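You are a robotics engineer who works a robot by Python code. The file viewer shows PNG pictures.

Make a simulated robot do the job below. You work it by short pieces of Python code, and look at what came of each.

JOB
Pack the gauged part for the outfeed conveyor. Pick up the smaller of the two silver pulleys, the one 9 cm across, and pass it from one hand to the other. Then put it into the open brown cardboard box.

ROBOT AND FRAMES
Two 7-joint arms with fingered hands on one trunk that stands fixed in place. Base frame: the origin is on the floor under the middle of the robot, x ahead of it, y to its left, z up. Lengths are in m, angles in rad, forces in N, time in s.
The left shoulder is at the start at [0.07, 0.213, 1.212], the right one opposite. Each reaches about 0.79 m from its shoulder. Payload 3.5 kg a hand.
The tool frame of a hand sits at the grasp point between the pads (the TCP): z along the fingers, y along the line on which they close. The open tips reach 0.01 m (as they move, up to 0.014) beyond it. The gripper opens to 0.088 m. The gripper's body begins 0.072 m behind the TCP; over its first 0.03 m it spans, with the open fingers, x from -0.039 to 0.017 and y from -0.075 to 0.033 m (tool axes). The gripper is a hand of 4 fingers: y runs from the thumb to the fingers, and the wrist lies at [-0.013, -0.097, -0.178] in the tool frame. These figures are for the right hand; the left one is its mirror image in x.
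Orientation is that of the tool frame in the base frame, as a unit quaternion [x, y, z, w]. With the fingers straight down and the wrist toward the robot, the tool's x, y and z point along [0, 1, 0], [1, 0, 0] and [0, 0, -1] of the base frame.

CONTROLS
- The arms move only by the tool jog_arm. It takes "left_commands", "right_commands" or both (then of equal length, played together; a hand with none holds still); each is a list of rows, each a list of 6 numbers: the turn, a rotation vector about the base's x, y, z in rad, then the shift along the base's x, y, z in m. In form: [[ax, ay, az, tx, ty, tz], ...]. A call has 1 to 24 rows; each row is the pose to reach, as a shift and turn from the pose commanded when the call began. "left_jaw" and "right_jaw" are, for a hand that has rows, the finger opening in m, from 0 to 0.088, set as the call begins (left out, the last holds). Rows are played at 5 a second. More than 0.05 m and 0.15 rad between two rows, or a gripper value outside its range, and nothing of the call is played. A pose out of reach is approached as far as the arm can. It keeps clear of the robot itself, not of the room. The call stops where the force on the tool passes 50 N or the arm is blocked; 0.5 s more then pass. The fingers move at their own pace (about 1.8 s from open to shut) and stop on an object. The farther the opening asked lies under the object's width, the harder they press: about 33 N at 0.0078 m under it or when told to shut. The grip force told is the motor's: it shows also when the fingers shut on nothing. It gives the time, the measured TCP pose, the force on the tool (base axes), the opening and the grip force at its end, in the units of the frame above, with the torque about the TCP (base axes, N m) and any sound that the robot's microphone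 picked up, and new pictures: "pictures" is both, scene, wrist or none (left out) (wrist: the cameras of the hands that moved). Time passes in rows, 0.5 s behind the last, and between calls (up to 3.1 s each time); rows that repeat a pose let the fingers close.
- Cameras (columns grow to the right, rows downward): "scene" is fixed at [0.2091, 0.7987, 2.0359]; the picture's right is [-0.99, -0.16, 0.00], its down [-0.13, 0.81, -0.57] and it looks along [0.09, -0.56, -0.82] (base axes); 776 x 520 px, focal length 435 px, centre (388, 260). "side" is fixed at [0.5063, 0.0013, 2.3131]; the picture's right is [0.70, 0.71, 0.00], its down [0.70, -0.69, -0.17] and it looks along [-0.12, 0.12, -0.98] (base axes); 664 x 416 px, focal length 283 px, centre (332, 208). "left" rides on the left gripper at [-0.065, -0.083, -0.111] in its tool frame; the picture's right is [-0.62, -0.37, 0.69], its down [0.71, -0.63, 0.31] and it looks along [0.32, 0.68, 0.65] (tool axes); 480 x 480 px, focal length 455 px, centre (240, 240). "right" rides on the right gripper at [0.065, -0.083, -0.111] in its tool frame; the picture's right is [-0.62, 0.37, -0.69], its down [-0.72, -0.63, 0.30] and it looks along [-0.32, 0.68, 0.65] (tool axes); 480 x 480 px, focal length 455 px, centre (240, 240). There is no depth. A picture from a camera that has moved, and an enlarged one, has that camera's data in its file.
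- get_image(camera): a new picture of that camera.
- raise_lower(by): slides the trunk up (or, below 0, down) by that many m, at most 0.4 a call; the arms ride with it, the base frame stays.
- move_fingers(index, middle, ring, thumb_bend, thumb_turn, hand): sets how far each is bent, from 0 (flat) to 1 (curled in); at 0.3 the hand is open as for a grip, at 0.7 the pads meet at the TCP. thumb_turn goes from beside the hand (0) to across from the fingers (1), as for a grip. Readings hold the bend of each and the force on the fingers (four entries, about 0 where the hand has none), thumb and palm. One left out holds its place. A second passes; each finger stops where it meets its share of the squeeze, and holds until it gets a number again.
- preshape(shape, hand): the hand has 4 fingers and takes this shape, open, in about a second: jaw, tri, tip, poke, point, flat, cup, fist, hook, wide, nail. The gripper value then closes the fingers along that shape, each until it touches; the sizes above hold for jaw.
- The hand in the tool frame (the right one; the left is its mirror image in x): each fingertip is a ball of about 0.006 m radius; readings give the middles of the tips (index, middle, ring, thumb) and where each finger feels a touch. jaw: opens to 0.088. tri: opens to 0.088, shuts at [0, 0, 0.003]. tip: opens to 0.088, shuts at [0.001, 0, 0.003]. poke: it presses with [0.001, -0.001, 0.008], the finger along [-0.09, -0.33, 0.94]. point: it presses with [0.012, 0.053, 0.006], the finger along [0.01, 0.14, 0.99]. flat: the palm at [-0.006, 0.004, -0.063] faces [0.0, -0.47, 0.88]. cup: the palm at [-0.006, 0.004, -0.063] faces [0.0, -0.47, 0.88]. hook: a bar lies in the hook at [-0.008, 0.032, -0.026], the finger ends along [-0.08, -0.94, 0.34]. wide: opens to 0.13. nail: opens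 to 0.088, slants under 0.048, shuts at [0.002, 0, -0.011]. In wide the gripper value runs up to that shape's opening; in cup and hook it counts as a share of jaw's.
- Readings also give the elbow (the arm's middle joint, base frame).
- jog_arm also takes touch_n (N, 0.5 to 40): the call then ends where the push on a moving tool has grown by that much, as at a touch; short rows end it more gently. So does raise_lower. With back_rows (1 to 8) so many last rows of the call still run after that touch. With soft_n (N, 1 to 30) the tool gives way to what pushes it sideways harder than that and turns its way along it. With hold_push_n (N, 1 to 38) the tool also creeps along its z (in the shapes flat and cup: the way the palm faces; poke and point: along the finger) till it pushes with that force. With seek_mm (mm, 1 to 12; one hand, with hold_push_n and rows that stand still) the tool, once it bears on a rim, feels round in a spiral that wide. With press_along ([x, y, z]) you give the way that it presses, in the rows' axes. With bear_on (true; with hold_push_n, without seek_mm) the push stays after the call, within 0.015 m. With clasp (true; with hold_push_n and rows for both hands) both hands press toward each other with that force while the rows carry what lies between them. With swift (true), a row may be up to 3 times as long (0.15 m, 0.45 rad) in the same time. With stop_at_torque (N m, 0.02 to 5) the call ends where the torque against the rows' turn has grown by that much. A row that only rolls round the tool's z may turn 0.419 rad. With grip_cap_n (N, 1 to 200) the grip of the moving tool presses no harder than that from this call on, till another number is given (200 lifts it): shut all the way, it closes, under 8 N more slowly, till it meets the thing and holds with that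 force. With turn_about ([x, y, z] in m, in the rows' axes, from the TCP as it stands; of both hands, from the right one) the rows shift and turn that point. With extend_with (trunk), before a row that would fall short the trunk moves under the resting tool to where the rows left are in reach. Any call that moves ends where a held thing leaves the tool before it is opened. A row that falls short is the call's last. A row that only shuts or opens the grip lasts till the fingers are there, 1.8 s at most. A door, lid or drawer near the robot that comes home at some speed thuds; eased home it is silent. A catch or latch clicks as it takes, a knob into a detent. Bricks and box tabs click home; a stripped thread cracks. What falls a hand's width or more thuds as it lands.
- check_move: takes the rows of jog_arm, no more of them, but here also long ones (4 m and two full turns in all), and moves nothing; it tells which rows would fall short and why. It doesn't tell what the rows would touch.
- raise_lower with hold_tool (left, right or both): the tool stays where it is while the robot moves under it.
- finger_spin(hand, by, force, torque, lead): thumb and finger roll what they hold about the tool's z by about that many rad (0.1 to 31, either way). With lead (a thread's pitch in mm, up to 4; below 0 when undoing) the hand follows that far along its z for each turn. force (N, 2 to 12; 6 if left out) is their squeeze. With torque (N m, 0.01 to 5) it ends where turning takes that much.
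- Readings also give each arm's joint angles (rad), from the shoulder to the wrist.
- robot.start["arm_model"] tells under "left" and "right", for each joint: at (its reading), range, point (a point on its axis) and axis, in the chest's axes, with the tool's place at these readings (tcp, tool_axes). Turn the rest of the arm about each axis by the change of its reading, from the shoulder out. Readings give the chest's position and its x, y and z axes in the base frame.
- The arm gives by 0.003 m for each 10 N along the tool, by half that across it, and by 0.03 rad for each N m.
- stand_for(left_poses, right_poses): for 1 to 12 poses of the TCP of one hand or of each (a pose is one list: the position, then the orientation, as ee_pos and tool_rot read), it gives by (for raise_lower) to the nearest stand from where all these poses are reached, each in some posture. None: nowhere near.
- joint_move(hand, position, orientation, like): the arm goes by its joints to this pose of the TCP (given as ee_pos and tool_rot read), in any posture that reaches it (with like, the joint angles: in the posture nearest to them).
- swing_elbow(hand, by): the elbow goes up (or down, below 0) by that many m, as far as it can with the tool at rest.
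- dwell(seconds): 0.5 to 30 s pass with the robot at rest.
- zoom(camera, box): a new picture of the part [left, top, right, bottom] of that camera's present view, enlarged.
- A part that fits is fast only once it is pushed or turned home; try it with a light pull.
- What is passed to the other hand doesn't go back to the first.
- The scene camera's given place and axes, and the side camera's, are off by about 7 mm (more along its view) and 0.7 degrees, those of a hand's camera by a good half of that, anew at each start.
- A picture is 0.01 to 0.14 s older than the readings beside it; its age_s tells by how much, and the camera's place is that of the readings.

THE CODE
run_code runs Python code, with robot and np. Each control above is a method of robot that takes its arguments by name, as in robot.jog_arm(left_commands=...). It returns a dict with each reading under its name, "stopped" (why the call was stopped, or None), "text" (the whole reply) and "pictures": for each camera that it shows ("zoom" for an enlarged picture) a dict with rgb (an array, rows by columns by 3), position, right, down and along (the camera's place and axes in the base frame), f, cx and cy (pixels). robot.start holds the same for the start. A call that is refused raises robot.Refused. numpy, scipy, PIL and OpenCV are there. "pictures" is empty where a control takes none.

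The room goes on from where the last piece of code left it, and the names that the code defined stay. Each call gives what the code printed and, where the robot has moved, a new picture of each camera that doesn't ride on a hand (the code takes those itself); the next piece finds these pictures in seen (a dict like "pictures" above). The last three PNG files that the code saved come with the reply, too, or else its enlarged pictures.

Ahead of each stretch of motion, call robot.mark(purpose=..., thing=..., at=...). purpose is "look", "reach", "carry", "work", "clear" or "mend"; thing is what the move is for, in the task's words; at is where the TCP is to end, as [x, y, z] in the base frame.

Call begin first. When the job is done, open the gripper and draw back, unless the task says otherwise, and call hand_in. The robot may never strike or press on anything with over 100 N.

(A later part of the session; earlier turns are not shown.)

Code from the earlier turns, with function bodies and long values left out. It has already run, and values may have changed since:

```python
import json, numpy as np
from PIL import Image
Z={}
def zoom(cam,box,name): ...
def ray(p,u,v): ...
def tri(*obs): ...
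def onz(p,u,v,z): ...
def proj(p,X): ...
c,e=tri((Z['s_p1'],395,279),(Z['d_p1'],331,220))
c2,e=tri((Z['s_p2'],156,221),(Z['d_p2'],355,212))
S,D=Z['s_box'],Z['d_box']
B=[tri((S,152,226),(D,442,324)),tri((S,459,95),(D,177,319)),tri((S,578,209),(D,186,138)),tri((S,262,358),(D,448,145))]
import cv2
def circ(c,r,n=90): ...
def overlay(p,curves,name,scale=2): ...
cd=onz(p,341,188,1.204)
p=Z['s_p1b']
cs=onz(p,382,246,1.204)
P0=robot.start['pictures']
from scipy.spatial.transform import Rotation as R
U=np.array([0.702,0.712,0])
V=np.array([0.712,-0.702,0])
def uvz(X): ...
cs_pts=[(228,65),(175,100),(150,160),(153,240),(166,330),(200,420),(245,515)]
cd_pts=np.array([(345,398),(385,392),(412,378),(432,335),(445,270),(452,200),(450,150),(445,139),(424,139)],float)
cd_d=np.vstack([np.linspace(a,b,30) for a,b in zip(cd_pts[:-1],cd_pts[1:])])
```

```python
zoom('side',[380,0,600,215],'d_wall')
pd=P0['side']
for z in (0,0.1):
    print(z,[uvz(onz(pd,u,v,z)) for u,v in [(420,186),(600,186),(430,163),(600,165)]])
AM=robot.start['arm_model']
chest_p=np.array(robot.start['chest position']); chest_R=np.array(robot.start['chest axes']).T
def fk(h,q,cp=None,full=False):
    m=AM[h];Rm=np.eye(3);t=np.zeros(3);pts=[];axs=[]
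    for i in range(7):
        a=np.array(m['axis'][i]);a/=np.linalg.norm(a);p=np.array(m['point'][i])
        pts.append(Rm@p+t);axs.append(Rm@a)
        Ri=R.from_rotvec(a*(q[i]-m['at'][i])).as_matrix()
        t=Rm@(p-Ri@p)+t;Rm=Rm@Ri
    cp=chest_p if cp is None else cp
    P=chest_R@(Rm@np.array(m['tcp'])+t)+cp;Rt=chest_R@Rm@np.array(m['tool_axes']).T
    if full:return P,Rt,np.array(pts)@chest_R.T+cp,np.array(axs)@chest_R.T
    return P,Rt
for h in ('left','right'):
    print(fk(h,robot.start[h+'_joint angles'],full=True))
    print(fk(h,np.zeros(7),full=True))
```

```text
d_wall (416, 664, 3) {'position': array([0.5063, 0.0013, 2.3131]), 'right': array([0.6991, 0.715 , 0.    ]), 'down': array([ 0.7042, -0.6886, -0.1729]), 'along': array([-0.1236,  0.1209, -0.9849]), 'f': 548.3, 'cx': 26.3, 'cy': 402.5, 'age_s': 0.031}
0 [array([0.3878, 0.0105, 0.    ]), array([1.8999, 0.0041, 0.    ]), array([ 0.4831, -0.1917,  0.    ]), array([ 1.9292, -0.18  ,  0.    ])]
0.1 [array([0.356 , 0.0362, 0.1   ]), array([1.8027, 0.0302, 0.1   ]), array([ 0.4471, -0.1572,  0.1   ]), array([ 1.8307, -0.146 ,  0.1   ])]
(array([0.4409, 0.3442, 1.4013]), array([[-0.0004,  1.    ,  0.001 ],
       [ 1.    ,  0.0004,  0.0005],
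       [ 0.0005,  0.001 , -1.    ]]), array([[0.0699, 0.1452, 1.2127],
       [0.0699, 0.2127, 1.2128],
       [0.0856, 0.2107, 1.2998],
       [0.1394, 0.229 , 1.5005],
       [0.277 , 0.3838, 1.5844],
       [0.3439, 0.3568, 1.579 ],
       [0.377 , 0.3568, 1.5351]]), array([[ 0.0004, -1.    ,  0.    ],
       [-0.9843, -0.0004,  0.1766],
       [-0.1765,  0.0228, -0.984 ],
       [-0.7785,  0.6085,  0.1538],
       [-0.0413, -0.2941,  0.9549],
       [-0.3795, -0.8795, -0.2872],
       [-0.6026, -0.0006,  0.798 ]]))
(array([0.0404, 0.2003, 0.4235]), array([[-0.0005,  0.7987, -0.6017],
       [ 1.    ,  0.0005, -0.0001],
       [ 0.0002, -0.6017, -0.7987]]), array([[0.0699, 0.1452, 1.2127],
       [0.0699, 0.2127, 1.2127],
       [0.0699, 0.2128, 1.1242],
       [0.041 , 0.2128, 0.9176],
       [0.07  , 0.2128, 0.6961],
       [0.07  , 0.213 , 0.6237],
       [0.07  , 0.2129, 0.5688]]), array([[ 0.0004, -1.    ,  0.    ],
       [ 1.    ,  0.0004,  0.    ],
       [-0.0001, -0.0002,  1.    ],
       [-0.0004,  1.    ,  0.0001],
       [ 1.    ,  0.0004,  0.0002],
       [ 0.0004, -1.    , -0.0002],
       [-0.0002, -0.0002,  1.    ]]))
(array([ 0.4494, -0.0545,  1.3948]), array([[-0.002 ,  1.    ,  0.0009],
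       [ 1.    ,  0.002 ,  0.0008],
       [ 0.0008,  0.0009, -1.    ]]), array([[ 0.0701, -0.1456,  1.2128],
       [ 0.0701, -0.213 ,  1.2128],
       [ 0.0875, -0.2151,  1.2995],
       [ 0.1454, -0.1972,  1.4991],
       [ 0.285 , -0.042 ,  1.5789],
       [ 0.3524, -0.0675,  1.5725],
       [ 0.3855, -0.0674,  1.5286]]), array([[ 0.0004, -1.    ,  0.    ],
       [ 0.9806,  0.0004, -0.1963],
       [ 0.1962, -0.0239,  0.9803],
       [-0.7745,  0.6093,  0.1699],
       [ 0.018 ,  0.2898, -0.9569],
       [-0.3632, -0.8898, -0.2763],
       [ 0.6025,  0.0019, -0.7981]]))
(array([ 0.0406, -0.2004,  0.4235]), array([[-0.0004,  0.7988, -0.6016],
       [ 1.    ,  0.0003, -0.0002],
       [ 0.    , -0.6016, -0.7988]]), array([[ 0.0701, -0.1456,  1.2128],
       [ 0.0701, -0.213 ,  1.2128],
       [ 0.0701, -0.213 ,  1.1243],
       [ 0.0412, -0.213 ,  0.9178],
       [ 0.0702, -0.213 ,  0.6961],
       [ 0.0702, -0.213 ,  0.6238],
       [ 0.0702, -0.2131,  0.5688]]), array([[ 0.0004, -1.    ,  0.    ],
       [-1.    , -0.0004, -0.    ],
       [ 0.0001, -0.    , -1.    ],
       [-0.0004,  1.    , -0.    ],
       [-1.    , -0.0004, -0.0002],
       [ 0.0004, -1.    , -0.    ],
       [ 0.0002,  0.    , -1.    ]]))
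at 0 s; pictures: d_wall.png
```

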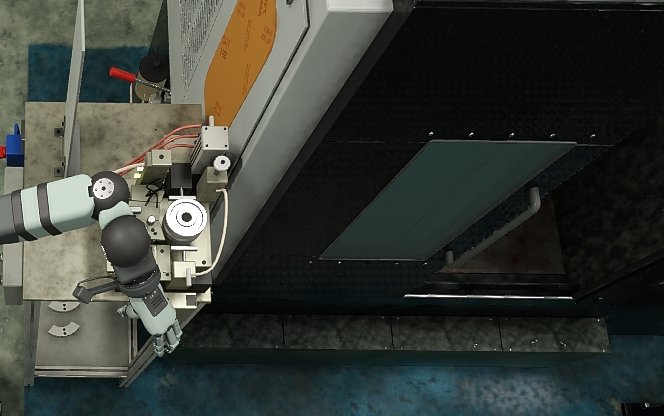

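```python
from scipy.spatial.transform import Slerp
from scipy.interpolate import CubicSpline, PchipInterpolator
def Rdown(psi):
    a=np.radians(psi);y=np.array([np.cos(a),np.sin(a),0]);z=np.array([0,0,-1.]);return R.from_matrix(np.c_[np.cross(y,z),y,z])
def Ryz(y,z):
    z=np.array(z,float);z/=np.linalg.norm(z);y=np.array(y,float);y-=z*(y@z);y/=np.linalg.norm(y);return R.from_matrix(np.c_[np.cross(y,z),y,z])
def ik(h,q,P,Rt,it=30):
    q=np.array(q,float);rg=np.array(AM[h]['range']);mid=rg.mean(1);half=(rg[:,1]-rg[:,0])/2
    for k in range(it):
        p,r,pts,axs=fk(h,q,full=True)
        e=np.r_[P-p,0.3*(Rt*R.from_matrix(r).inv()).as_rotvec()]
        if np.linalg.norm(e)<2e-4 and k>0:break
        J=np.vstack([np.cross(axs,p-pts).T,0.3*axs.T])
        s=(q-mid)/half
        w=np.ones(7)
        for _ in range(2):
            dq=(J*w).T@np.linalg.solve((J*w)@J.T+1e-4*np.eye(6),e)
            w=np.where(dq*s>0,np.maximum(1-s**4,1e-3),1.0)
        q=np.clip(q+dq,rg[:,0],rg[:,1])
    return q,np.linalg.norm(e)
def track(h,q,P0_,R0_,P1,R1,n=20):
    sl=Slerp([0,1],R.concatenate([R0_,R1]));worst=0;tr=0
    for t in np.linspace(0,1,n+1)[1:]:
        qn,e=ik(h,q,P0_+(P1-P0_)*t,sl(t));worst=max(worst,e);tr+=np.abs(qn-q).max();q=qn
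    return q,worst,tr
qL0=robot.start['left_joint angles'];qR0=robot.start['right_joint angles']
pL0=np.array(robot.start['left_ee_pos']);pR0=np.array(robot.start['right_ee_pos'])
RL0=R.from_quat(robot.start['left_tool_rot']);RR0=R.from_quat(robot.start['right_tool_rot'])
G=np.array([0.319,0.676,1.192])
for psi in (20,45,70,100):
    q,w,tr=track('left',qL0,pL0,RL0,G+[0,0,0.08],Rdown(psi))
    q2,w2,_=track('left',q,G+[0,0,0.08],Rdown(psi),G,Rdown(psi),5)
    print(psi,q2,round(w,4),round(tr,2),fk('left',q2,full=True)[2][3])
    rows=[list((Rdown(psi)*RL0.inv()).as_rotvec())+list(G+[0,0,dz]-pL0) for dz in (0.08,0)]
    print(robot.check_move(left_commands=rows)['text'])
```

```text
20 [ 2.7652  0.6138 -1.4888  1.1709 -1.1218 -0.5288 -0.1023] 0.0 0.88 [0.1546 0.4063 1.4208]
every row is in reach
left fingertips at the last pose, as now bent (base frame): [[0.365, 0.686, 1.191], [0.362, 0.7, 1.19], [0.357, 0.713, 1.193], [0.271, 0.657, 1.192]]
45 [ 2.6715  0.4005 -1.472   1.4439 -0.8313 -0.4048  0.1184] 0.0 0.75 [0.1904 0.3544 1.4437]
every row is in reach
left fingertips at the last pose, as now bent (base frame): [[0.356, 0.705, 1.191], [0.347, 0.716, 1.19], [0.337, 0.726, 1.193], [0.282, 0.639, 1.192]]
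70 [ 2.543   0.2607 -1.4448  1.5365 -0.6172 -0.4173  0.4964] 0.0 0.79 [0.2294 0.3166 1.4401]
every row is in reach
left fingertips at the last pose, as now bent (base frame): [[0.339, 0.719, 1.191], [0.326, 0.724, 1.19], [0.313, 0.729, 1.193], [0.301, 0.627, 1.192]]
100 [ 2.4131  0.198  -1.3902  1.4717 -0.4139 -0.6567  0.977 ] 0.0 0.98 [0.2626 0.2988 1.421 ]
every row is in reach
left fingertips at the last pose, as now bent (base frame): [[0.314, 0.723, 1.191], [0.3, 0.722, 1.19], [0.286, 0.719, 1.193], [0.326, 0.625, 1.192]]
at 0 s; pictures: scene, side
```

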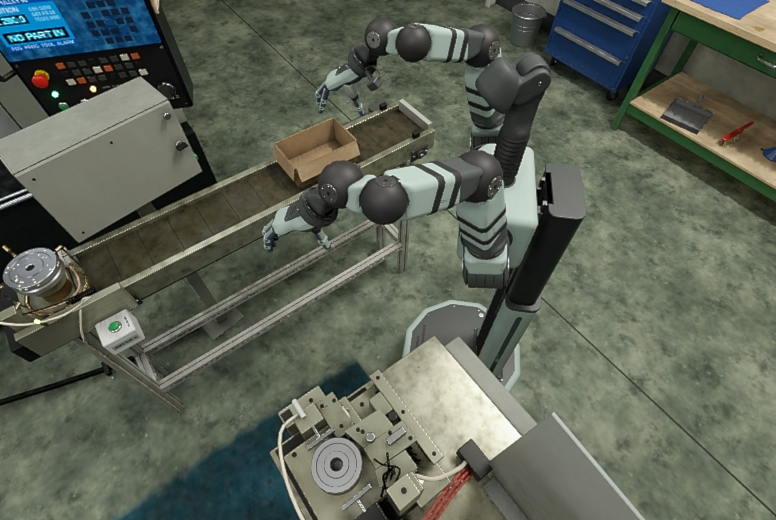

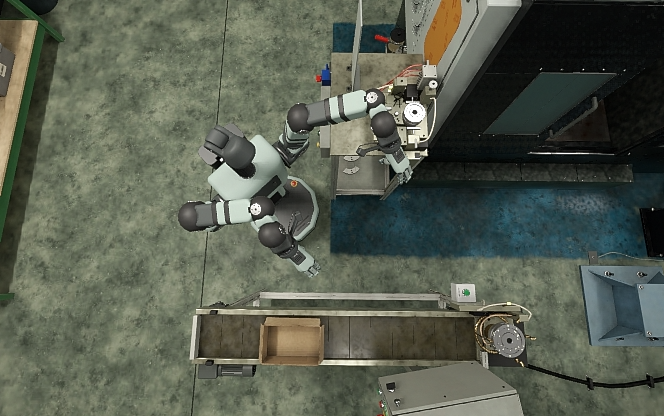

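```python
print('guard top',tri((Z['s_st'],0,0),(Z['d_st'],0,0))[0]*0, tri((P0['scene'],553,413),(Z['d_st'],236,110)))
qG,_,_=track('left',qL0,pL0,RL0,G+[0,0,0.1],Rdown(70))
BX=np.array([0.655,-0.39,0.91])
def marg(h,q):
    rg=np.array(AM[h]['range']);return np.min(np.minimum(q-rg[:,0],rg[:,1]-q))
res=[]
for H in ([0.45,0.0,1.25],[0.5,0.0,1.2],[0.5,0.05,1.3],[0.42,0.05,1.15]):
  H=np.array(H)
  for yaw in (0,):
    for tilt in (0,):
      for a,b in ((45,-45),(-45,45),(0,90),(0,-90),(90,0),(-90,0),(-20,-110),(-110,-20)):
        Rb=R.from_euler('z',yaw,degrees=True)*R.from_euler('x',tilt,degrees=True)
        ya=lambda a:[np.cos(np.radians(a)),0,np.sin(np.radians(a))]
        RLh=Rb*Ryz(ya(a),[0,-1,0]);RRh=Rb*Ryz(ya(b),[0,1,0])
        ql,wl,tl=track('left',qG,G+[0,0,0.1],Rdown(70),H,RLh,15)
        qr,wr,tr_=track('right',qR0,pR0,RR0,H+RRh.apply([0,0,-0.08]),RRh,15)
        qr,wr2,_=track('right',qr,H+RRh.apply([0,0,-0.08]),RRh,H,RRh,4)
        qb,wb,tb=track('right',qr,H,RRh,BX+[0,0,0.17],Rdown(35),15)
        qb,wb2,_=track('right',qb,BX+[0,0,0.17],Rdown(35),BX,Rdown(35),5)
        print(H,a,b,'err',np.round([wl,max(wr,wr2),max(wb,wb2)],3),'trav',np.round([tl,tr_,tb],1),'marg',np.round([marg('left',ql),marg('right',qr),marg('right',qb)],2),'elb',fk('left',ql,full=True)[2][3].round(2),fk('right',qr,full=True)[2][3].round(2))
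```

```text
guard top [0. 0. 0.] (array([0.0179, 0.5728, 1.3205]), [0.03753408588524823, 0.03753408588524829])
[0.45 0.   1.25] 45 -45 err [0.007 0.    0.   ] trav [2.7 1.5 2.5] marg [0.04 0.33 0.54] elb [0.31 0.35 1.33] [ 0.24 -0.43  1.31]
[0.45 0.   1.25] -45 45 err [0. 0. 0.] trav [1.6 2.4 1.8] marg [0.13 0.36 0.54] elb [0.19 0.15 1.48] [ 0.28 -0.43  1.22]
[0.45 0.   1.25] 0 90 err [0. 0. 0.] trav [2.  2.8 1.8] marg [0.02 0.38 0.55] elb [0.25 0.22 1.45] [ 0.31 -0.39  1.2 ]
[0.45 0.   1.25] 0 -90 err [0. 0. 0.] trav [2.  1.9 2.8] marg [0.02 0.55 0.55] elb [0.25 0.22 1.45] [ 0.28 -0.4   1.3 ]
[0.45 0.   1.25] 90 0 err [0.051 0.    0.   ] trav [3.5 1.7 2. ] marg [0.03 0.19 0.54] elb [0.33 0.36 1.25] [ 0.24 -0.45  1.27]
[0.45 0.   1.25] -90 0 err [0. 0. 0.] trav [2.1 1.7 2. ] marg [0.23 0.19 0.54] elb [0.21 0.25 1.47] [ 0.24 -0.45  1.27]
[0.45 0.   1.25] -20 -110 err [0. 0. 0.] trav [1.7 2.3 2.8] marg [0.05 0.33 0.54] elb [0.21 0.16 1.47] [ 0.31 -0.37  1.28]
[0.45 0.   1.25] -110 -20 err [0. 0. 0.] trav [2.4 1.5 2.2] marg [0.44 0.21 0.54] elb [0.24 0.34 1.42] [ 0.24 -0.45  1.29]
[0.5 0.  1.2] 45 -45 err [0. 0. 0.] trav [2.7 1.4 2.3] marg [0.04 0.48 0.54] elb [0.33 0.34 1.27] [ 0.27 -0.42  1.28]
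[0.5 0.  1.2] -45 45 err [0. 0. 0.] trav [1.6 2.4 1.6] marg [0.3  0.6  0.55] elb [0.24 0.19 1.45] [ 0.3  -0.4   1.19]
[0.5 0.  1.2] 0 90 err [0. 0. 0.] trav [1.9 2.9 1.6] marg [0.09 0.3  0.54] elb [0.3  0.24 1.4 ] [ 0.32 -0.35  1.15]
[0.5 0.  1.2] 0 -90 err [0. 0. 0.] trav [1.9 1.7 2.6] marg [0.09 0.54 0.55] elb [0.3  0.24 1.4 ] [ 0.31 -0.38  1.28]
[0.5 0.  1.2] 90 0 err [0.009 0.    0.   ] trav [3.7 1.8 1.7] marg [0.01 0.39 0.54] elb [0.34 0.33 1.18] [ 0.27 -0.43  1.24]
[0.5 0.  1.2] -90 0 err [0. 0. 0.] trav [1.9 1.8 1.7] marg [0.46 0.39 0.54] elb [0.26 0.28 1.43] [ 0.27 -0.43  1.24]
[0.5 0.  1.2] -20 -110 err [0. 0. 0.] trav [1.7 1.9 2.6] marg [0.18 0.24 0.53] elb [0.27 0.2  1.43] [ 0.33 -0.35  1.27]
[0.5 0.  1.2] -110 -20 err [0. 0. 0.] trav [2.3 1.6 1.9] marg [0.67 0.39 0.54] elb [0.29 0.33 1.37] [ 0.26 -0.43  1.27]
[0.5  0.05 1.3 ] 45 -45 err [0. 0. 0.] trav [2.3 1.5 2.5] marg [0.02 0.65 0.54] elb [0.29 0.35 1.36] [ 0.29 -0.38  1.33]
[0.5  0.05 1.3 ] -45 45 err [0. 0. 0.] trav [1.6 2.2 1.6] marg [0.17 0.6  0.55] elb [0.2  0.22 1.48] [ 0.31 -0.38  1.24]
[0.5  0.05 1.3 ] 0 90 err [0. 0. 0.] trav [1.6 2.6 1.6] marg [0.06 0.47 0.55] elb [0.23 0.24 1.46] [ 0.34 -0.34  1.21]
[0.5  0.05 1.3 ] 0 -90 err [0. 0. 0.] trav [1.6 1.9 2.6] marg [0.06 0.27 0.55] elb [0.23 0.24 1.46] [ 0.33 -0.32  1.32]
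[0.5  0.05 1.3 ] 90 0 err [0.037 0.    0.   ] trav [3.2 1.5 1.9] marg [0.01 0.45 0.54] elb [0.32 0.37 1.25] [ 0.29 -0.4   1.3 ]
[0.5  0.05 1.3 ] -90 0 err [0. 0. 0.] trav [2.1 1.5 1.9] marg [0.36 0.45 0.54] elb [0.23 0.34 1.43] [ 0.29 -0.4   1.3 ]
[0.5  0.05 1.3 ] -20 -110 err [0. 0. 0.] trav [1.5 2.7 2.6] marg [0.12 0.11 0.46] elb [0.21 0.21 1.47] [ 0.33 -0.28  1.34]
[0.5  0.05 1.3 ] -110 -20 err [0. 0. 0.] trav [2.6 1.4 2.1] marg [0.62 0.5  0.54] elb [0.26 0.37 1.38] [ 0.28 -0.39  1.32]
[0.42 0.05 1.15] 45 -45 err [0.002 0.    0.   ] trav [3.  1.7 2.5] marg [0.09 0.19 0.53] elb [0.29 0.41 1.23] [ 0.29 -0.41  1.28]
[0.42 0.05 1.15] -45 45 err [0. 0. 0.] trav [1.6 2.7 2. ] marg [0.16 0.41 0.54] elb [0.25 0.23 1.45] [ 0.3  -0.38  1.14]
[0.42 0.05 1.15] 0 90 err [0.002 0.    0.   ] trav [2.2 3.  2. ] marg [0.08 0.36 0.54] elb [0.29 0.35 1.35] [ 0.32 -0.35  1.13]
[0.42 0.05 1.15] 0 -90 err [0.002 0.    0.   ] trav [2.2 1.9 3. ] marg [0.08 0.46 0.54] elb [0.29 0.35 1.35] [ 0.3  -0.39  1.26]
[0.42 0.05 1.15] 90 0 err [0.041 0.    0.   ] trav [4.1 2.2 2.1] marg [0.07 0.16 0.54] elb [0.29 0.4  1.16] [ 0.29 -0.41  1.2 ]
[0.42 0.05 1.15] -90 0 err [0. 0. 0.] trav [1.6 2.2 2.1] marg [0.34 0.16 0.54] elb [0.24 0.27 1.45] [ 0.29 -0.41  1.2 ]
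[0.42 0.05 1.15] -20 -110 err [0. 0. 0.] trav [1.9 2.1 3. ] marg [0.1  0.62 0.55] elb [0.28 0.29 1.41] [ 0.32 -0.37  1.24]
[0.42 0.05 1.15] -110 -20 err [0. 0. 0.] trav [1.9 1.9 2.2] marg [0.43 0.13 0.53] elb [0.25 0.33 1.42] [ 0.29 -0.41  1.24]
at 0 s; pictures: none, as the robot has not moved
```

```python
CMD={'left':(pL0.copy(),RL0),'right':(pR0.copy(),RR0)}
LAST={}
def ease(n,a=0.25):
    # trapezoid speed profile, n samples in (0,1]
    t=np.linspace(0,1,400);v=np.minimum(1,np.minimum(t/a,(1-t)/a)+0.12);s=np.cumsum(v);s=(s-s[0])/(s[-1]-s[0])
    return np.interp(np.arange(1,n+1)/n,t,s)
def bez(pts,s):
    pts=[np.array(p,float) for p in pts]
    while len(pts)>1: pts=[a*(1-s)+b*s for a,b in zip(pts[:-1],pts[1:])]
    return pts[0]
def path(h,ctrl,R1,n,rs=(0,1),a=0.25):
    p0,r0=CMD[h];pts=[p0]+list(ctrl)
    ss=np.linspace(0,1,200);X=np.array([bez(pts,s) for s in ss]);L=np.r_[0,np.cumsum(np.linalg.norm(np.diff(X,axis=0),axis=1))]
    sl=Slerp([0,1],R.concatenate([r0,R1]));out=[]
    for e in ease(n,a):
        p=np.array([np.interp(e*L[-1],L,X[:,k]) for k in range(3)]) if L[-1]>1e-6 else p0
        out.append((p,sl(float(np.clip((e-rs[0])/(rs[1]-rs[0]),0,1)))))
    return out
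def rows(h,poses):
    p0,r0=CMD[h]
    return [[float(x) for x in list((r*r0.inv()).as_rotvec())+list(p-p0)] for p,r in poses]
def steps(h,poses):
    ps=[CMD[h]]+poses
    return max(np.linalg.norm(a[0]-b[0]) for a,b in zip(ps[:-1],ps[1:])),max((a[1]*b[1].inv()).magnitude() for a,b in zip(ps[:-1],ps[1:]))
def show(r,hands=('left','right')):
    print('t',r['t'],'stopped',r['stopped'])
    for k,v in r.items():
        if any(k.startswith(h) for h in hands) or k not in('text','pictures','t','stopped') and not k.startswith(('left','right','chest axes')): print(' ',k,v)
def go(left=None,right=None,**kw):
    args=dict(kw)
    if left: args['left_commands']=rows('left',left)
    if right: args['right_commands']=rows('right',right)
    r=robot.jog_arm(**args)
    for h,ps in (('left',left),('right',right)):
        if ps:
            CMD[h]=ps[-1] if not r['stopped'] else (np.array(r[h+'_ee_pos']),R.from_quat(r[h+'_tool_rot']))
    LAST['r']=r
    return r
RG=Rdown(70)
hov=np.array([0.319,0.676,1.27])+RG.apply([-0.003,0,0])
pl=path('left',[hov+[0.01,-0.03,0.08],hov],RG,15,rs=(0,0.9))
print(steps('left',pl));print(robot.check_move(left_commands=rows('left',pl))['text'])
robot.mark(purpose='reach',thing='the smaller silver pulley',at=[0.319,0.676,1.192])
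r=robot.preshape(shape='wide',hand='left');show(r,('left',))
r=go(left=pl,left_jaw=0.112,pictures='wrist');show(r,('left',))
W1=r['pictures']['left'];r1=r
Image.fromarray(W1['rgb']).resize((960,960),Image.BICUBIC).save('w1.png')
```

```text
(np.float64(0.03170134420092978), 0.11222625163059047)
every row is in reach
left fingertips at the last pose, as now bent (base frame): [[0.342, 0.718, 1.269], [0.329, 0.723, 1.268], [0.316, 0.728, 1.271], [0.303, 0.626, 1.27]]
t 0.9 stopped None
  left_ee_pos [0.4436, 0.346, 1.3991]
  left_tool_rot [0.707, 0.707, -0.001, -0.001]
  left_force [-0.7, -0.2, 0.4]
  left_wrist_torque [0.01, 0.02, 0.04]
  left_width 0.1257
  left_grip_force 0.0
  left_shape wide
  left_bend [0.13, 0.17, 0.13, 0.0, 1.0]
  left_finger forces [0.0, 0.1, 0.0, 0.1, 0.0, 0.0]
  left_fingertips [[-0.0055, 0.0707, -0.0114], [0.0089, 0.0689, -0.0101], [0.023, 0.0704, -0.0126], [-0.0006, -0.0698, -0.012]]
  left_joint angles [2.965, -0.021, -0.915, 1.218, -1.285, -0.909, 0.499]
  left_elbow [0.1398, 0.2309, 1.5004]
  trunk travel left (down, up) [-0.775, 0.065]
  chest position [0.0026, 0.001, 1.2126]
t 5.1 stopped None
  left_ee_pos [0.3205, 0.6734, 1.2703]
  left_tool_rot [0.175, 0.985, 0.0, 0.0]
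  left_force [-0.5, -0.9, 0.3]
  left_wrist_torque [-0.02, -0.01, 0.02]
  left_width 0.1118
  left_grip_force 0.1
  left_shape wide
  left_bend [0.21, 0.22, 0.2, 0.0, 1.0]
  left_finger forces [0.1, 0.0, 0.0, 0.0, 0.0, 0.0]
  left_fingertips [[-0.0049, 0.0617, -0.0051], [0.0087, 0.0615, -0.0041], [0.023, 0.0613, -0.0076], [0.0002, -0.0624, -0.0059]]
  left_joint angles [2.632, 0.239, -1.529, 1.34, -0.738, -0.637, 0.592]
  left_elbow [0.2059, 0.3116, 1.4559]
  left joints allow a turn about the tool's z of [0.873, -1.571]
  trunk travel left (down, up) [-0.775, 0.065]
  chest position [0.0034, 0.0013, 1.2121]
at 5 s; pictures: scene, side, w1.png
```

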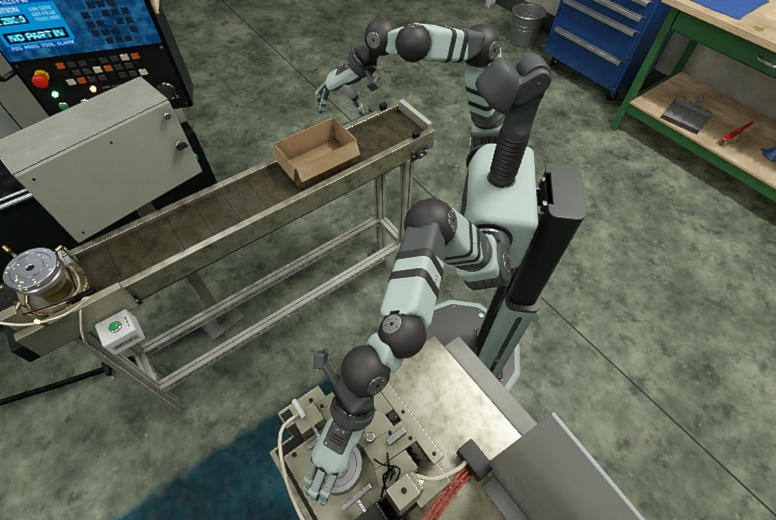

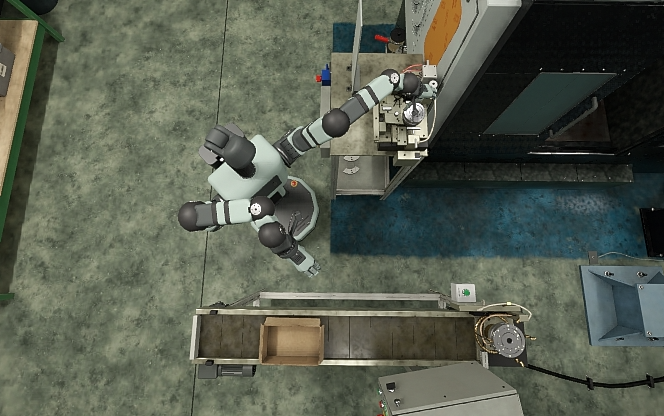

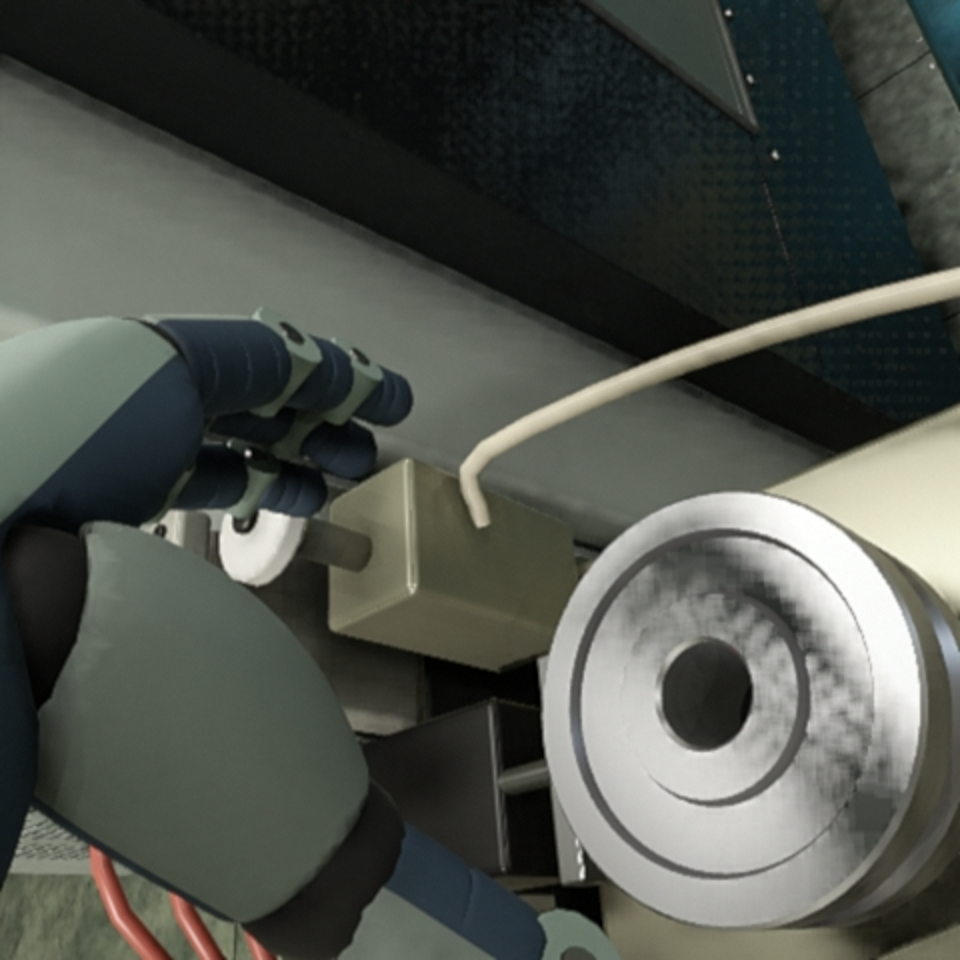

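```python
def tips(r,h): return R.from_quat(r[h+'_tool_rot']).apply(r[h+'_fingertips'])+r[h+'_ee_pos']
T1=tips(r1,'left');print(T1)
overlay(W1,[([t],(255,0,0)) for t in T1]+[(circ(c,0.045),(255,0,0)),([c],(255,0,0))],'ovw1',2)
p=zoom('scene',[285,425,385,520],'s_h1');overlay(p,[([t],(255,0,0)) for t in T1],'s_h1',1.5)
p=zoom('side',[385,65,455,135],'d_h1');overlay(p,[([t],(255,0,0)) for t in T1],'d_h1',2)
```

```text
[[0.3464 0.7296 1.2754]
 [0.3335 0.7341 1.2744]
 [0.32   0.7389 1.2779]
 [0.2988 0.6149 1.2762]]
s_h1 (520, 776, 3) {'position': array([0.2091, 0.7987, 2.0359]), 'right': array([-0.9868, -0.1618,  0.    ]), 'down': array([-0.1331,  0.8123, -0.5679]), 'along': array([ 0.0919, -0.5604, -0.8231]), 'f': 2381.7, 'cx': 678.1, 'cy': -903.2, 'age_s': 0.019}
d_h1 (416, 664, 3) {'position': array([0.5063, 0.0013, 2.3131]), 'right': array([0.6991, 0.715 , 0.    ]), 'down': array([ 0.7042, -0.6886, -0.1729]), 'along': array([-0.1236,  0.1209, -0.9849]), 'f': 1684.1, 'cx': -191.0, 'cy': 849.8, 'age_s': 0.022}
at 5 s; pictures: ovw1.png, s_h1.png, d_h1.png
```

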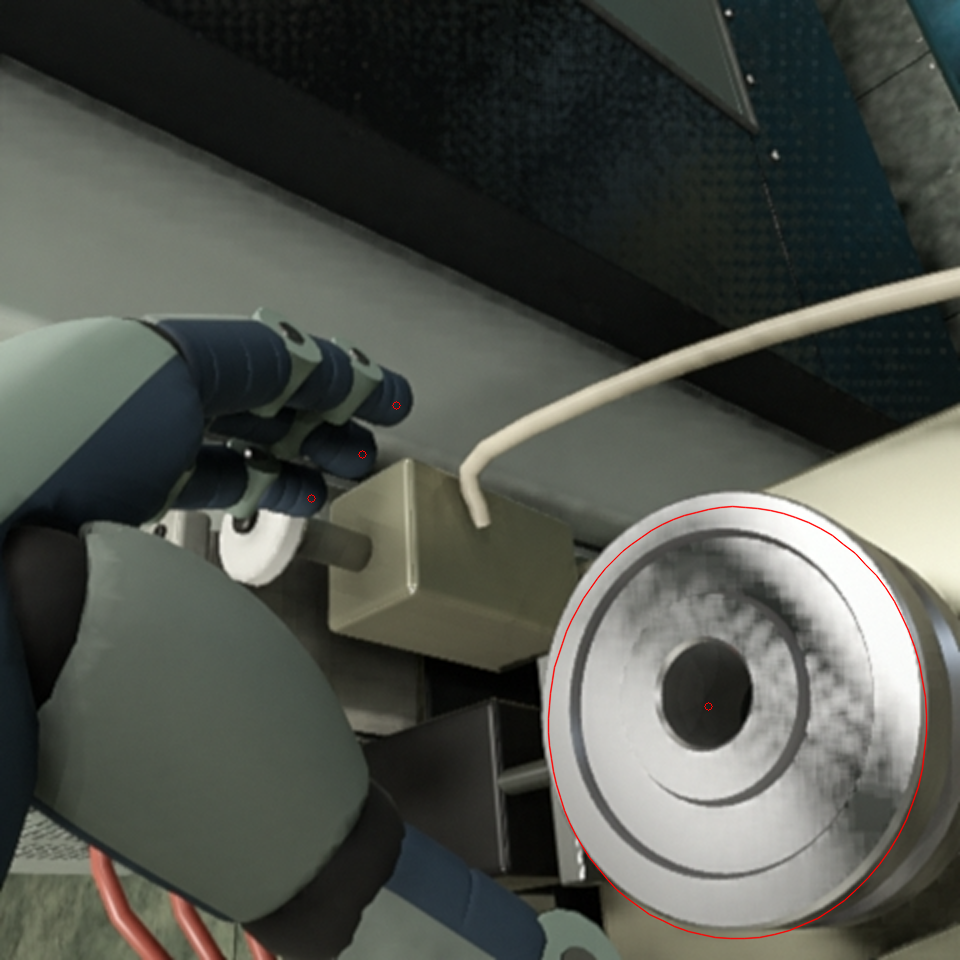

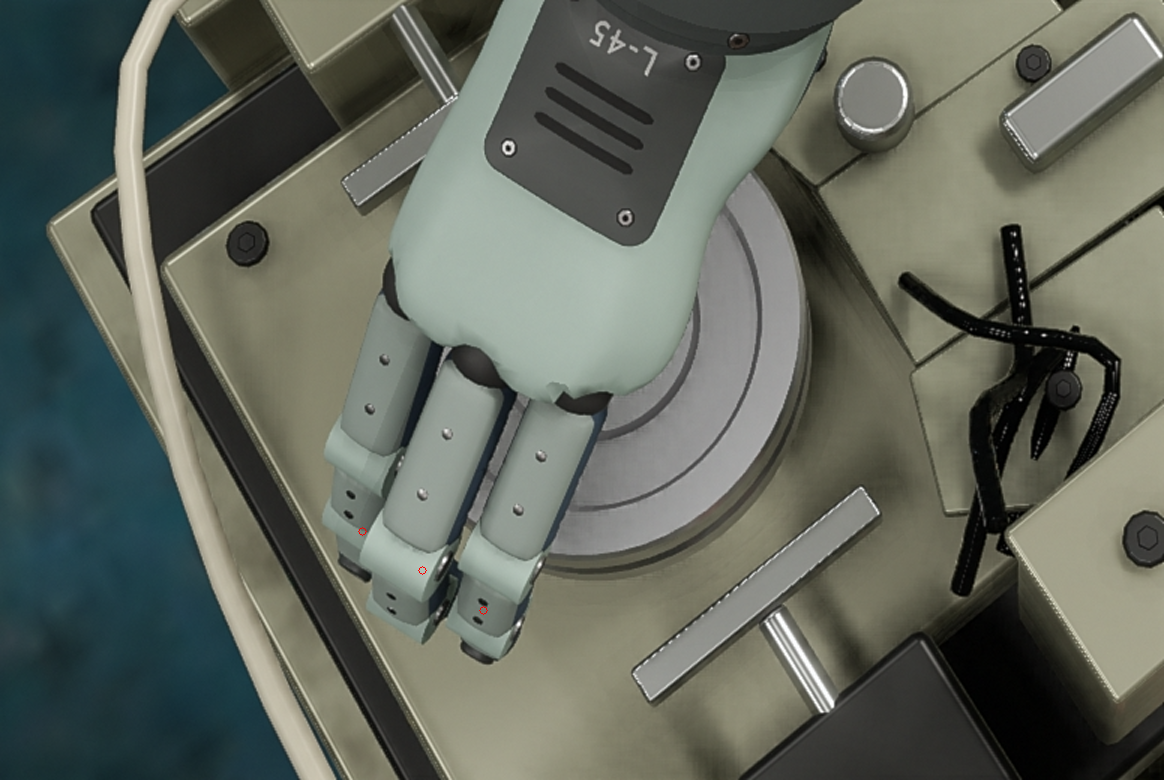

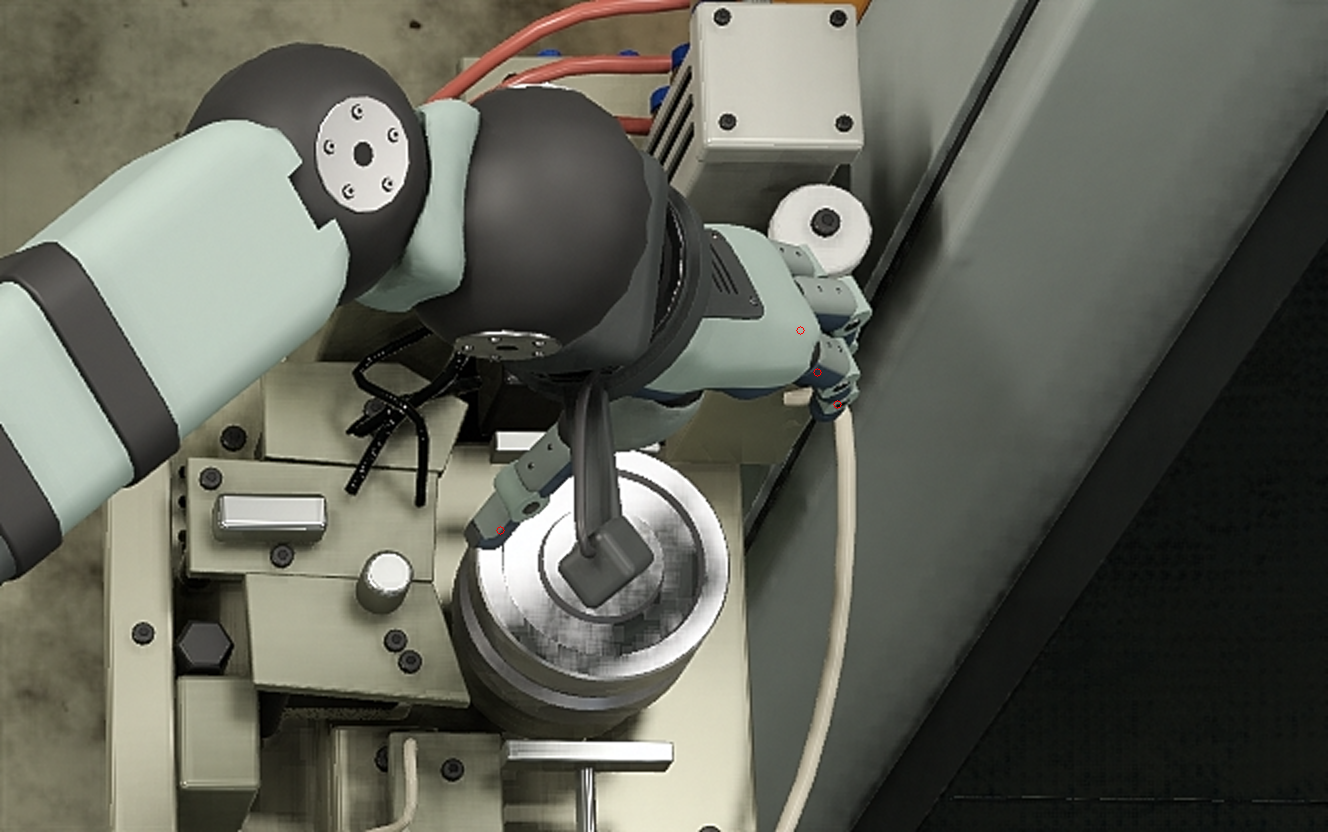

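```python
from scipy.optimize import least_squares
TL0=tips(robot.start,'left');TR0=tips(robot.start,'right')
def corr(p,x):
    q=dict(p);M=np.c_[p['right'],p['down'],p['along']]
    M2=M@R.from_rotvec(x[3:6]).as_matrix()
    q['position']=np.array(p['position'])+M@x[:3];q['right'],q['down'],q['along']=M2.T
    return q
known=[('scene',Z['s_lh'],1.5,TL0[2],(283,663)),('scene',Z['s_lh'],1.5,TL0[1],(321,610)),('scene',Z['s_lh'],1.5,TL0[0],(351,538)),('scene',Z['s_lh'],1.5,TL0[3],(915,635)),
('scene',Z['s_rh'],1.5,TR0[0],(258,627)),('scene',Z['s_rh'],1.5,TR0[3],(714,652)),('side',Z['d_rh'],1.5,TR0[0],(675,418)),
('scene',Z['s_h1'],1.5,T1[0],(360,556)),('scene',Z['s_h1'],1.5,T1[2],(484,638)),
('side',Z['d_h1'],2,T1[3],(487,530)),('side',Z['d_h1'],2,T1[0],(828,404)),
('left',W1,2,T1[0],(386,399)),('left',W1,2,T1[1],(350,451)),('left',W1,2,T1[2],(301,491))]
sp,dp=Z['s_p1'],Z['d_p1']
ties={'c':[('scene',Z['s_p1b'],1,(382,247)),('side',Z['d_p1b'],1,(341.5,188)),('left',W1,2,(706,693))],
'knob':[('scene',Z['s_h1'],1.5,(873,99)),('side',Z['d_h1'],2,(388,573))],
'screw':[('scene',sp,1,(211,236)),('side',dp,1,(384,359))],
'pscrew':[('scene',sp,1,(686,391)),('side',dp,1,(254,35))],
'vb1':[('scene',sp,1,(432,135)),('side',Z['d_h1'],2,(468,700))],
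'vb2':[('scene',Z['s_h1'],1.5,(818,186)),('side',Z['d_h1'],2,(433,581))],
'vb3':[('scene',Z['s_h1'],1.5,(915,364)),('side',Z['d_h1'],2,(437,472))],
'bar2':[('scene',Z['s_h1'],1.5,(641,683)),('side',Z['d_p1b'],1,(392,78))],
'post1':[('left',W1,2,(411,592)),('side',dp,1,(395,120))],
'post2':[('left',W1,2,(409,461)),('side',dp,1,(456,120))],
'wk':[('left',W1,2,(243,520)),('side',Z['d_h1'],2,(826,221))],
'b0':[('scene',S,1,(152,226)),('side',D,1,(442,324))],'b1':[('scene',S,1,(459,95)),('side',D,1,(177,319))],
'b2':[('scene',S,1,(578,209)),('side',D,1,(186,138))],'b3':[('scene',S,1,(262,358)),('side',D,1,(448,145))],
'bf':[('scene',S,1,(469,203)),('side',D,1,(201,281))],
'p2':[('scene',Z['s_p2'],1,(156,221)),('side',Z['d_p2'],1,(355,212)),('left',P0['left'],1,(229,33))]}
names=list(ties);ci={'scene':0,'side':6,'left':12}
X0=np.array([tri(*[(o[1],o[3][0]/o[2],o[3][1]/o[2]) for o in ties[n]])[0] for n in names])
def rres(cam,p,s,X,uv,x):
    o,d=ray(corr(p,x[ci[cam]:ci[cam]+6]),uv[0]/s,uv[1]/s);return np.cross(X-o,d)
edge=[(543,715),(735,492),(735,928),(600,560),(600,860),(865,560)]
def fun(x):
    r=[x[0:3]/0.006,x[3:6]/0.008,x[6:9]/0.006,x[9:12]/0.008,x[12:15]/0.003,x[15:18]/0.005]
    for cam,p,s,X,uv in known:r.append(rres(cam,p,s,X,uv,x)/0.0012)
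    for i,n in enumerate(names):
        for cam,p,s,uv in ties[n]:r.append(rres(cam,p,s,x[18+3*i:21+3*i],uv,x)/(0.003 if n=='p2' else 0.0007))
    return np.concatenate(r)
sol=least_squares(fun,np.r_[np.zeros(18),X0.ravel()]);xc=sol.x
print(xc[:18].reshape(3,6),'rms',np.sqrt(np.mean(sol.fun**2)))
cov=np.linalg.inv(sol.jac.T@sol.jac)
PT={n:xc[18+3*i:21+3*i] for i,n in enumerate(names)}
c=PT['c']
for i,n in enumerate(names):print(n,PT[n],uvz(PT[n]),np.sqrt(np.diag(cov)[18+3*i:21+3*i]))
CC=lambda cam,p:corr(p,xc[ci[cam]:ci[cam]+6])
overlay(CC('left',W1),[([t],(255,0,0)) for t in T1]+[(circ(c-[0,0,0.001],0.045),(255,0,0)),(circ(c-[0,0,0.04],0.045),(0,255,0)),([c],(255,0,0))],'ovw1',2)
```

```text
[[-0.0071 -0.0036 -0.0028  0.0016  0.012   0.0053]
 [-0.0002 -0.0017  0.0049 -0.0006  0.0039 -0.0012]
 [ 0.0021  0.0012  0.0014  0.0011 -0.0026  0.0005]] rms 0.40533381392935985
c [0.3211 0.6735 1.2095] [0.     0.     1.2095] [0.0006 0.0008 0.0018]
knob [0.2702 0.6187 1.2051] [-0.0748  0.0022  1.2051] [0.0007 0.0008 0.0019]
screw [0.4119 0.6593 1.1475] [0.0537 0.0746 1.1475] [0.0008 0.0009 0.0021]
pscrew [0.2002 0.7025 1.2658] [-0.0642 -0.1064  1.2658] [0.0008 0.0009 0.002 ]
vb1 [0.32   0.6123 1.1894] [-0.0443  0.0422  1.1894] [0.0007 0.0008 0.0019]
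vb2 [0.2803 0.6357 1.191 ] [-0.0555 -0.0025  1.191 ] [0.0008 0.0008 0.002 ]
vb3 [0.2526 0.6679 1.1907] [-0.0521 -0.0449  1.1907] [0.0008 0.0009 0.0021]
bar2 [0.2991 0.7358 1.1876] [ 0.029  -0.0594  1.1876] [0.0008 0.001  0.0022]
post1 [0.303  0.7505 1.2284] [ 0.0422 -0.067   1.2284] [0.0011 0.0034 0.0035]
post2 [0.3311 0.7865 1.2213] [ 0.0875 -0.0723  1.2213] [0.0009 0.0032 0.003 ]
wk [0.297  0.7911 1.2591] [ 0.0668 -0.0997  1.2591] [0.001  0.0027 0.0023]
b0 [ 0.7921 -0.3495  1.001 ] [-0.3977  1.0535  1.001 ] [0.0026 0.0034 0.0047]
b1 [ 0.6173 -0.5222  0.9995] [-0.6434  1.0503  0.9995] [0.0023 0.0046 0.0052]
b2 [ 0.5063 -0.408   1.0055] [-0.64    0.891   1.0055] [0.0019 0.0035 0.0044]
b3 [ 0.6834 -0.2371  1.0008] [-0.394   0.8971  1.0008] [0.0021 0.0026 0.004 ]
bf [ 0.6172 -0.5195  0.9043] [-0.6415  1.0483  0.9043] [0.0025 0.0048 0.0058]
p2 [1.2714 0.2953 1.0474] [0.3978 0.9421 1.0474] [0.0054 0.0024 0.0054]
at 5 s; pictures: ovw1.png
```

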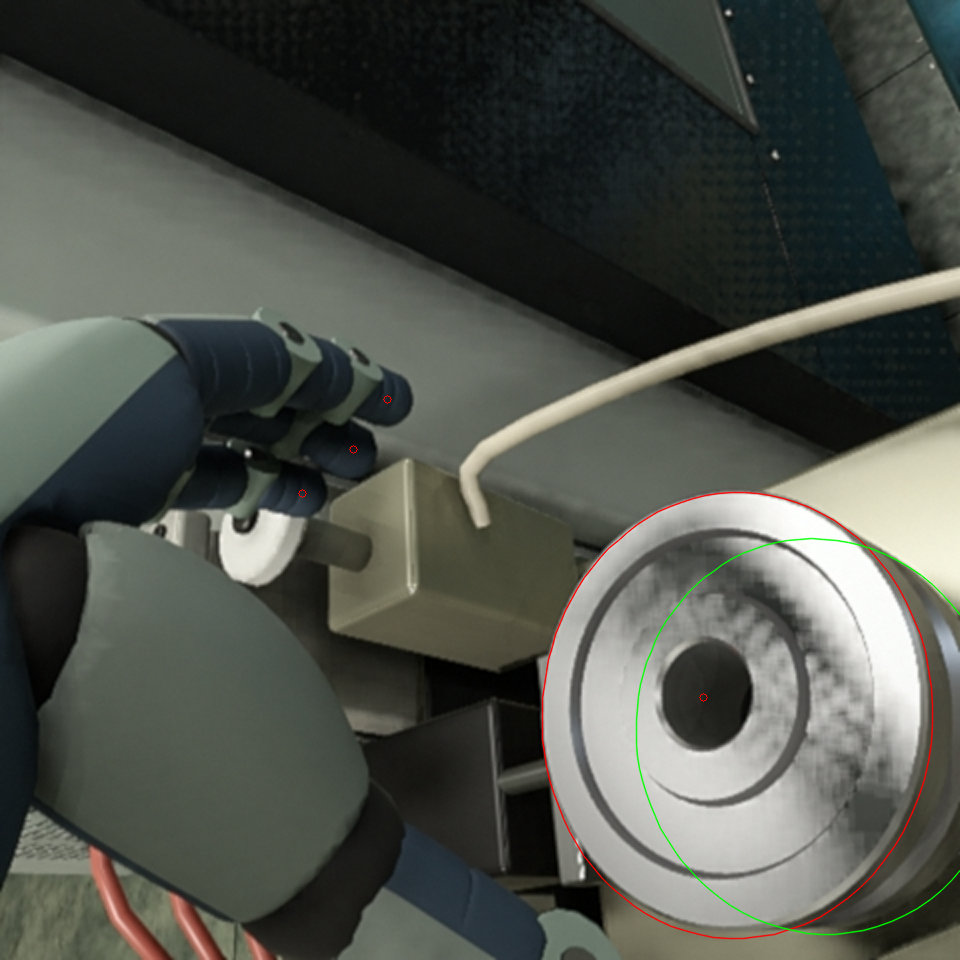

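```python
G=np.array([c[0],c[1],1.197])+RG.apply([-0.004,0,0])
pl=path('left',[[G[0],G[1],1.24],G],RG,7,a=0.4)
print(G,steps('left',pl))
robot.mark(purpose='reach',thing='the smaller silver pulley',at=list(G))
r=go(left=pl,pictures='wrist');show(r,('left',))
W2=r['pictures']['left']
if not r['stopped'] and max(r['left_finger forces'])<1 and np.linalg.norm(r['left_force'])<3:
    r=go(left=[CMD['left']],left_jaw=0.0,pictures='wrist');show(r,('left',))
    print(r['text'])
    W3=r['pictures']['left']
    Image.fromarray(np.hstack([W2['rgb'],W3['rgb']])).resize((1440,720),Image.BICUBIC).save('w2.png')
zoom('side',[385,75,445,135],'d_h2')
```

```text
[0.3249 0.6721 1.197 ] (np.float64(0.015144878852565468), 5.551145406038621e-17)
t 6.8 stopped None
  left_ee_pos [0.3245, 0.6697, 1.1977]
  left_tool_rot [0.175, 0.985, 0.0, 0.0]
  left_force [-0.9, 0.6, -0.6]
  left_wrist_torque [-0.02, 0.01, 0.02]
  left_width 0.1118
  left_grip_force 0.0
  left_shape wide
  left_bend [0.21, 0.22, 0.2, 0.0, 1.0]
  left_finger forces [0.0, 0.1, 0.0, 0.1, 0.0, 0.1]
  left_fingertips [[-0.0049, 0.0617, -0.0051], [0.0087, 0.0615, -0.0041], [0.023, 0.0613, -0.0076], [0.0002, -0.0624, -0.0059]]
  left_joint angles [2.52, 0.23, -1.489, 1.539, -0.682, -0.417, 0.538]
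  left_elbow [0.2347, 0.3068, 1.4391]
  left joints allow a turn about the tool's z of [1.222, -1.92]
  trunk travel left (down, up) [-0.775, 0.065]
  chest position [0.0036, 0.0014, 1.2121]
t 8.7 stopped None
  left_ee_pos [0.323, 0.6711, 1.2008]
  left_tool_rot [0.174, 0.985, 0.003, 0.0]
  left_force [0.2, 1.7, 4.7]
  left_mean force [0.58, 1.3, 1.99]
  left_wrist_torque [0.13, -0.08, -0.02]
  left_width 0.081
  left_grip_force 8.1
  left_shape wide
  left_bend [0.28, 0.3, 0.34, 0.36, 0.97]
  left_finger forces [9.1, 1.2, 1.2, 0.0, 7.9, 0.0]
  left_fingertips [[-0.0058, 0.0524, 0.0], [0.0091, 0.0503, 0.0033], [0.0231, 0.0454, 0.0], [0.0007, -0.0509, 0.0006]]
  left_touch [[-0.0053, 0.0438, -0.0064], [0.0087, 0.0446, 0.003], [0.021, 0.0427, 0.0002], [-0.0001, -0.0459, -0.0083]]
  left_joint angles [2.52, 0.23, -1.491, 1.539, -0.681, -0.414, 0.538]
  left_elbow [0.2341, 0.307, 1.4384]
  left joints allow a turn about the tool's z of [1.222, -1.92]
  trunk travel left (down, up) [-0.775, 0.065]
  chest position [0.0035, 0.0013, 1.2121]
t: 8.7
left_ee_pos: [0.323, 0.6711, 1.2008]
left_tool_rot: [0.174, 0.985, 0.003, 0.0]
left_force: [0.2, 1.7, 4.7]
left_mean force: [0.58, 1.3, 1.99]
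left_wrist_torque: [0.13, -0.08, -0.02]
left_width: 0.081
left_grip_force: 8.1
left_shape: wide
left_bend: [0.28, 0.3, 0.34, 0.36, 0.97]
left_finger forces: [9.1, 1.2, 1.2, 0.0, 7.9, 0.0]
left_fingertips: [[-0.0058, 0.0524, 0.0], [0.0091, 0.0503, 0.0033], [0.0231, 0.0454, 0.0], [0.0007, -0.0509, 0.0006]]
left_touch: [[-0.0053, 0.0438, -0.0064], [0.0087, 0.0446, 0.003], [0.021, 0.0427, 0.0002], [-0.0001, -0.0459, -0.0083]]
left_joint angles: [2.52, 0.23, -1.491, 1.539, -0.681, -0.414, 0.538]
left_elbow: [0.2341, 0.307, 1.4384]
right_ee_pos: [0.453, -0.053, 1.3919]
right_tool_rot: [0.707, 0.707, -0.002, -0.001]
right_force: [0.2, 0.0, 0.7]
right_mean force: [-0.02, -0.09, 0.07]
right_wrist_torque: [-0.03, -0.03, 0.03]
right_width: 0.0873
right_grip_force: 0.1
right_shape: jaw
right_bend: [0.3, 0.3, 0.3, 0.3, 0.97]
right_finger forces: [0.0, 0.0, 0.0, 0.0, 0.0, 0.0]
right_fingertips: [[0.0057, 0.0491, 0.0018], [-0.0083, 0.0496, 0.003], [-0.0234, 0.05, 0.0004], [-0.0004, -0.0498, 0.0017]]
right_joint angles: [2.944, 0.028, 0.915, 1.23, 1.258, -0.885, -0.476]
right_elbow: [0.146, -0.1982, 1.4991]
left joints allow a turn about the tool's z of: [1.222, -1.92]
trunk travel left (down, up): [-0.775, 0.065]
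chest position: [0.0035, 0.0013, 1.2121]
chest axes: [[1.0, 0.0, -0.0022], [0.0, 1.0, -0.0015], [0.0022, 0.0015, 1.0]]
d_h2 (416, 664, 3) {'position': array([0.5063, 0.0013, 2.3131]), 'right': array([0.6991, 0.715 , 0.    ]), 'down': array([ 0.7042, -0.6886, -0.1729]), 'along': array([-0.1236,  0.1209, -0.9849]), 'f': 1964.8, 'cx': -243.5, 'cy': 922.1, 'age_s': 0.032}
at 9 s; pictures: scene, side, w2.png, d_h2.png
```

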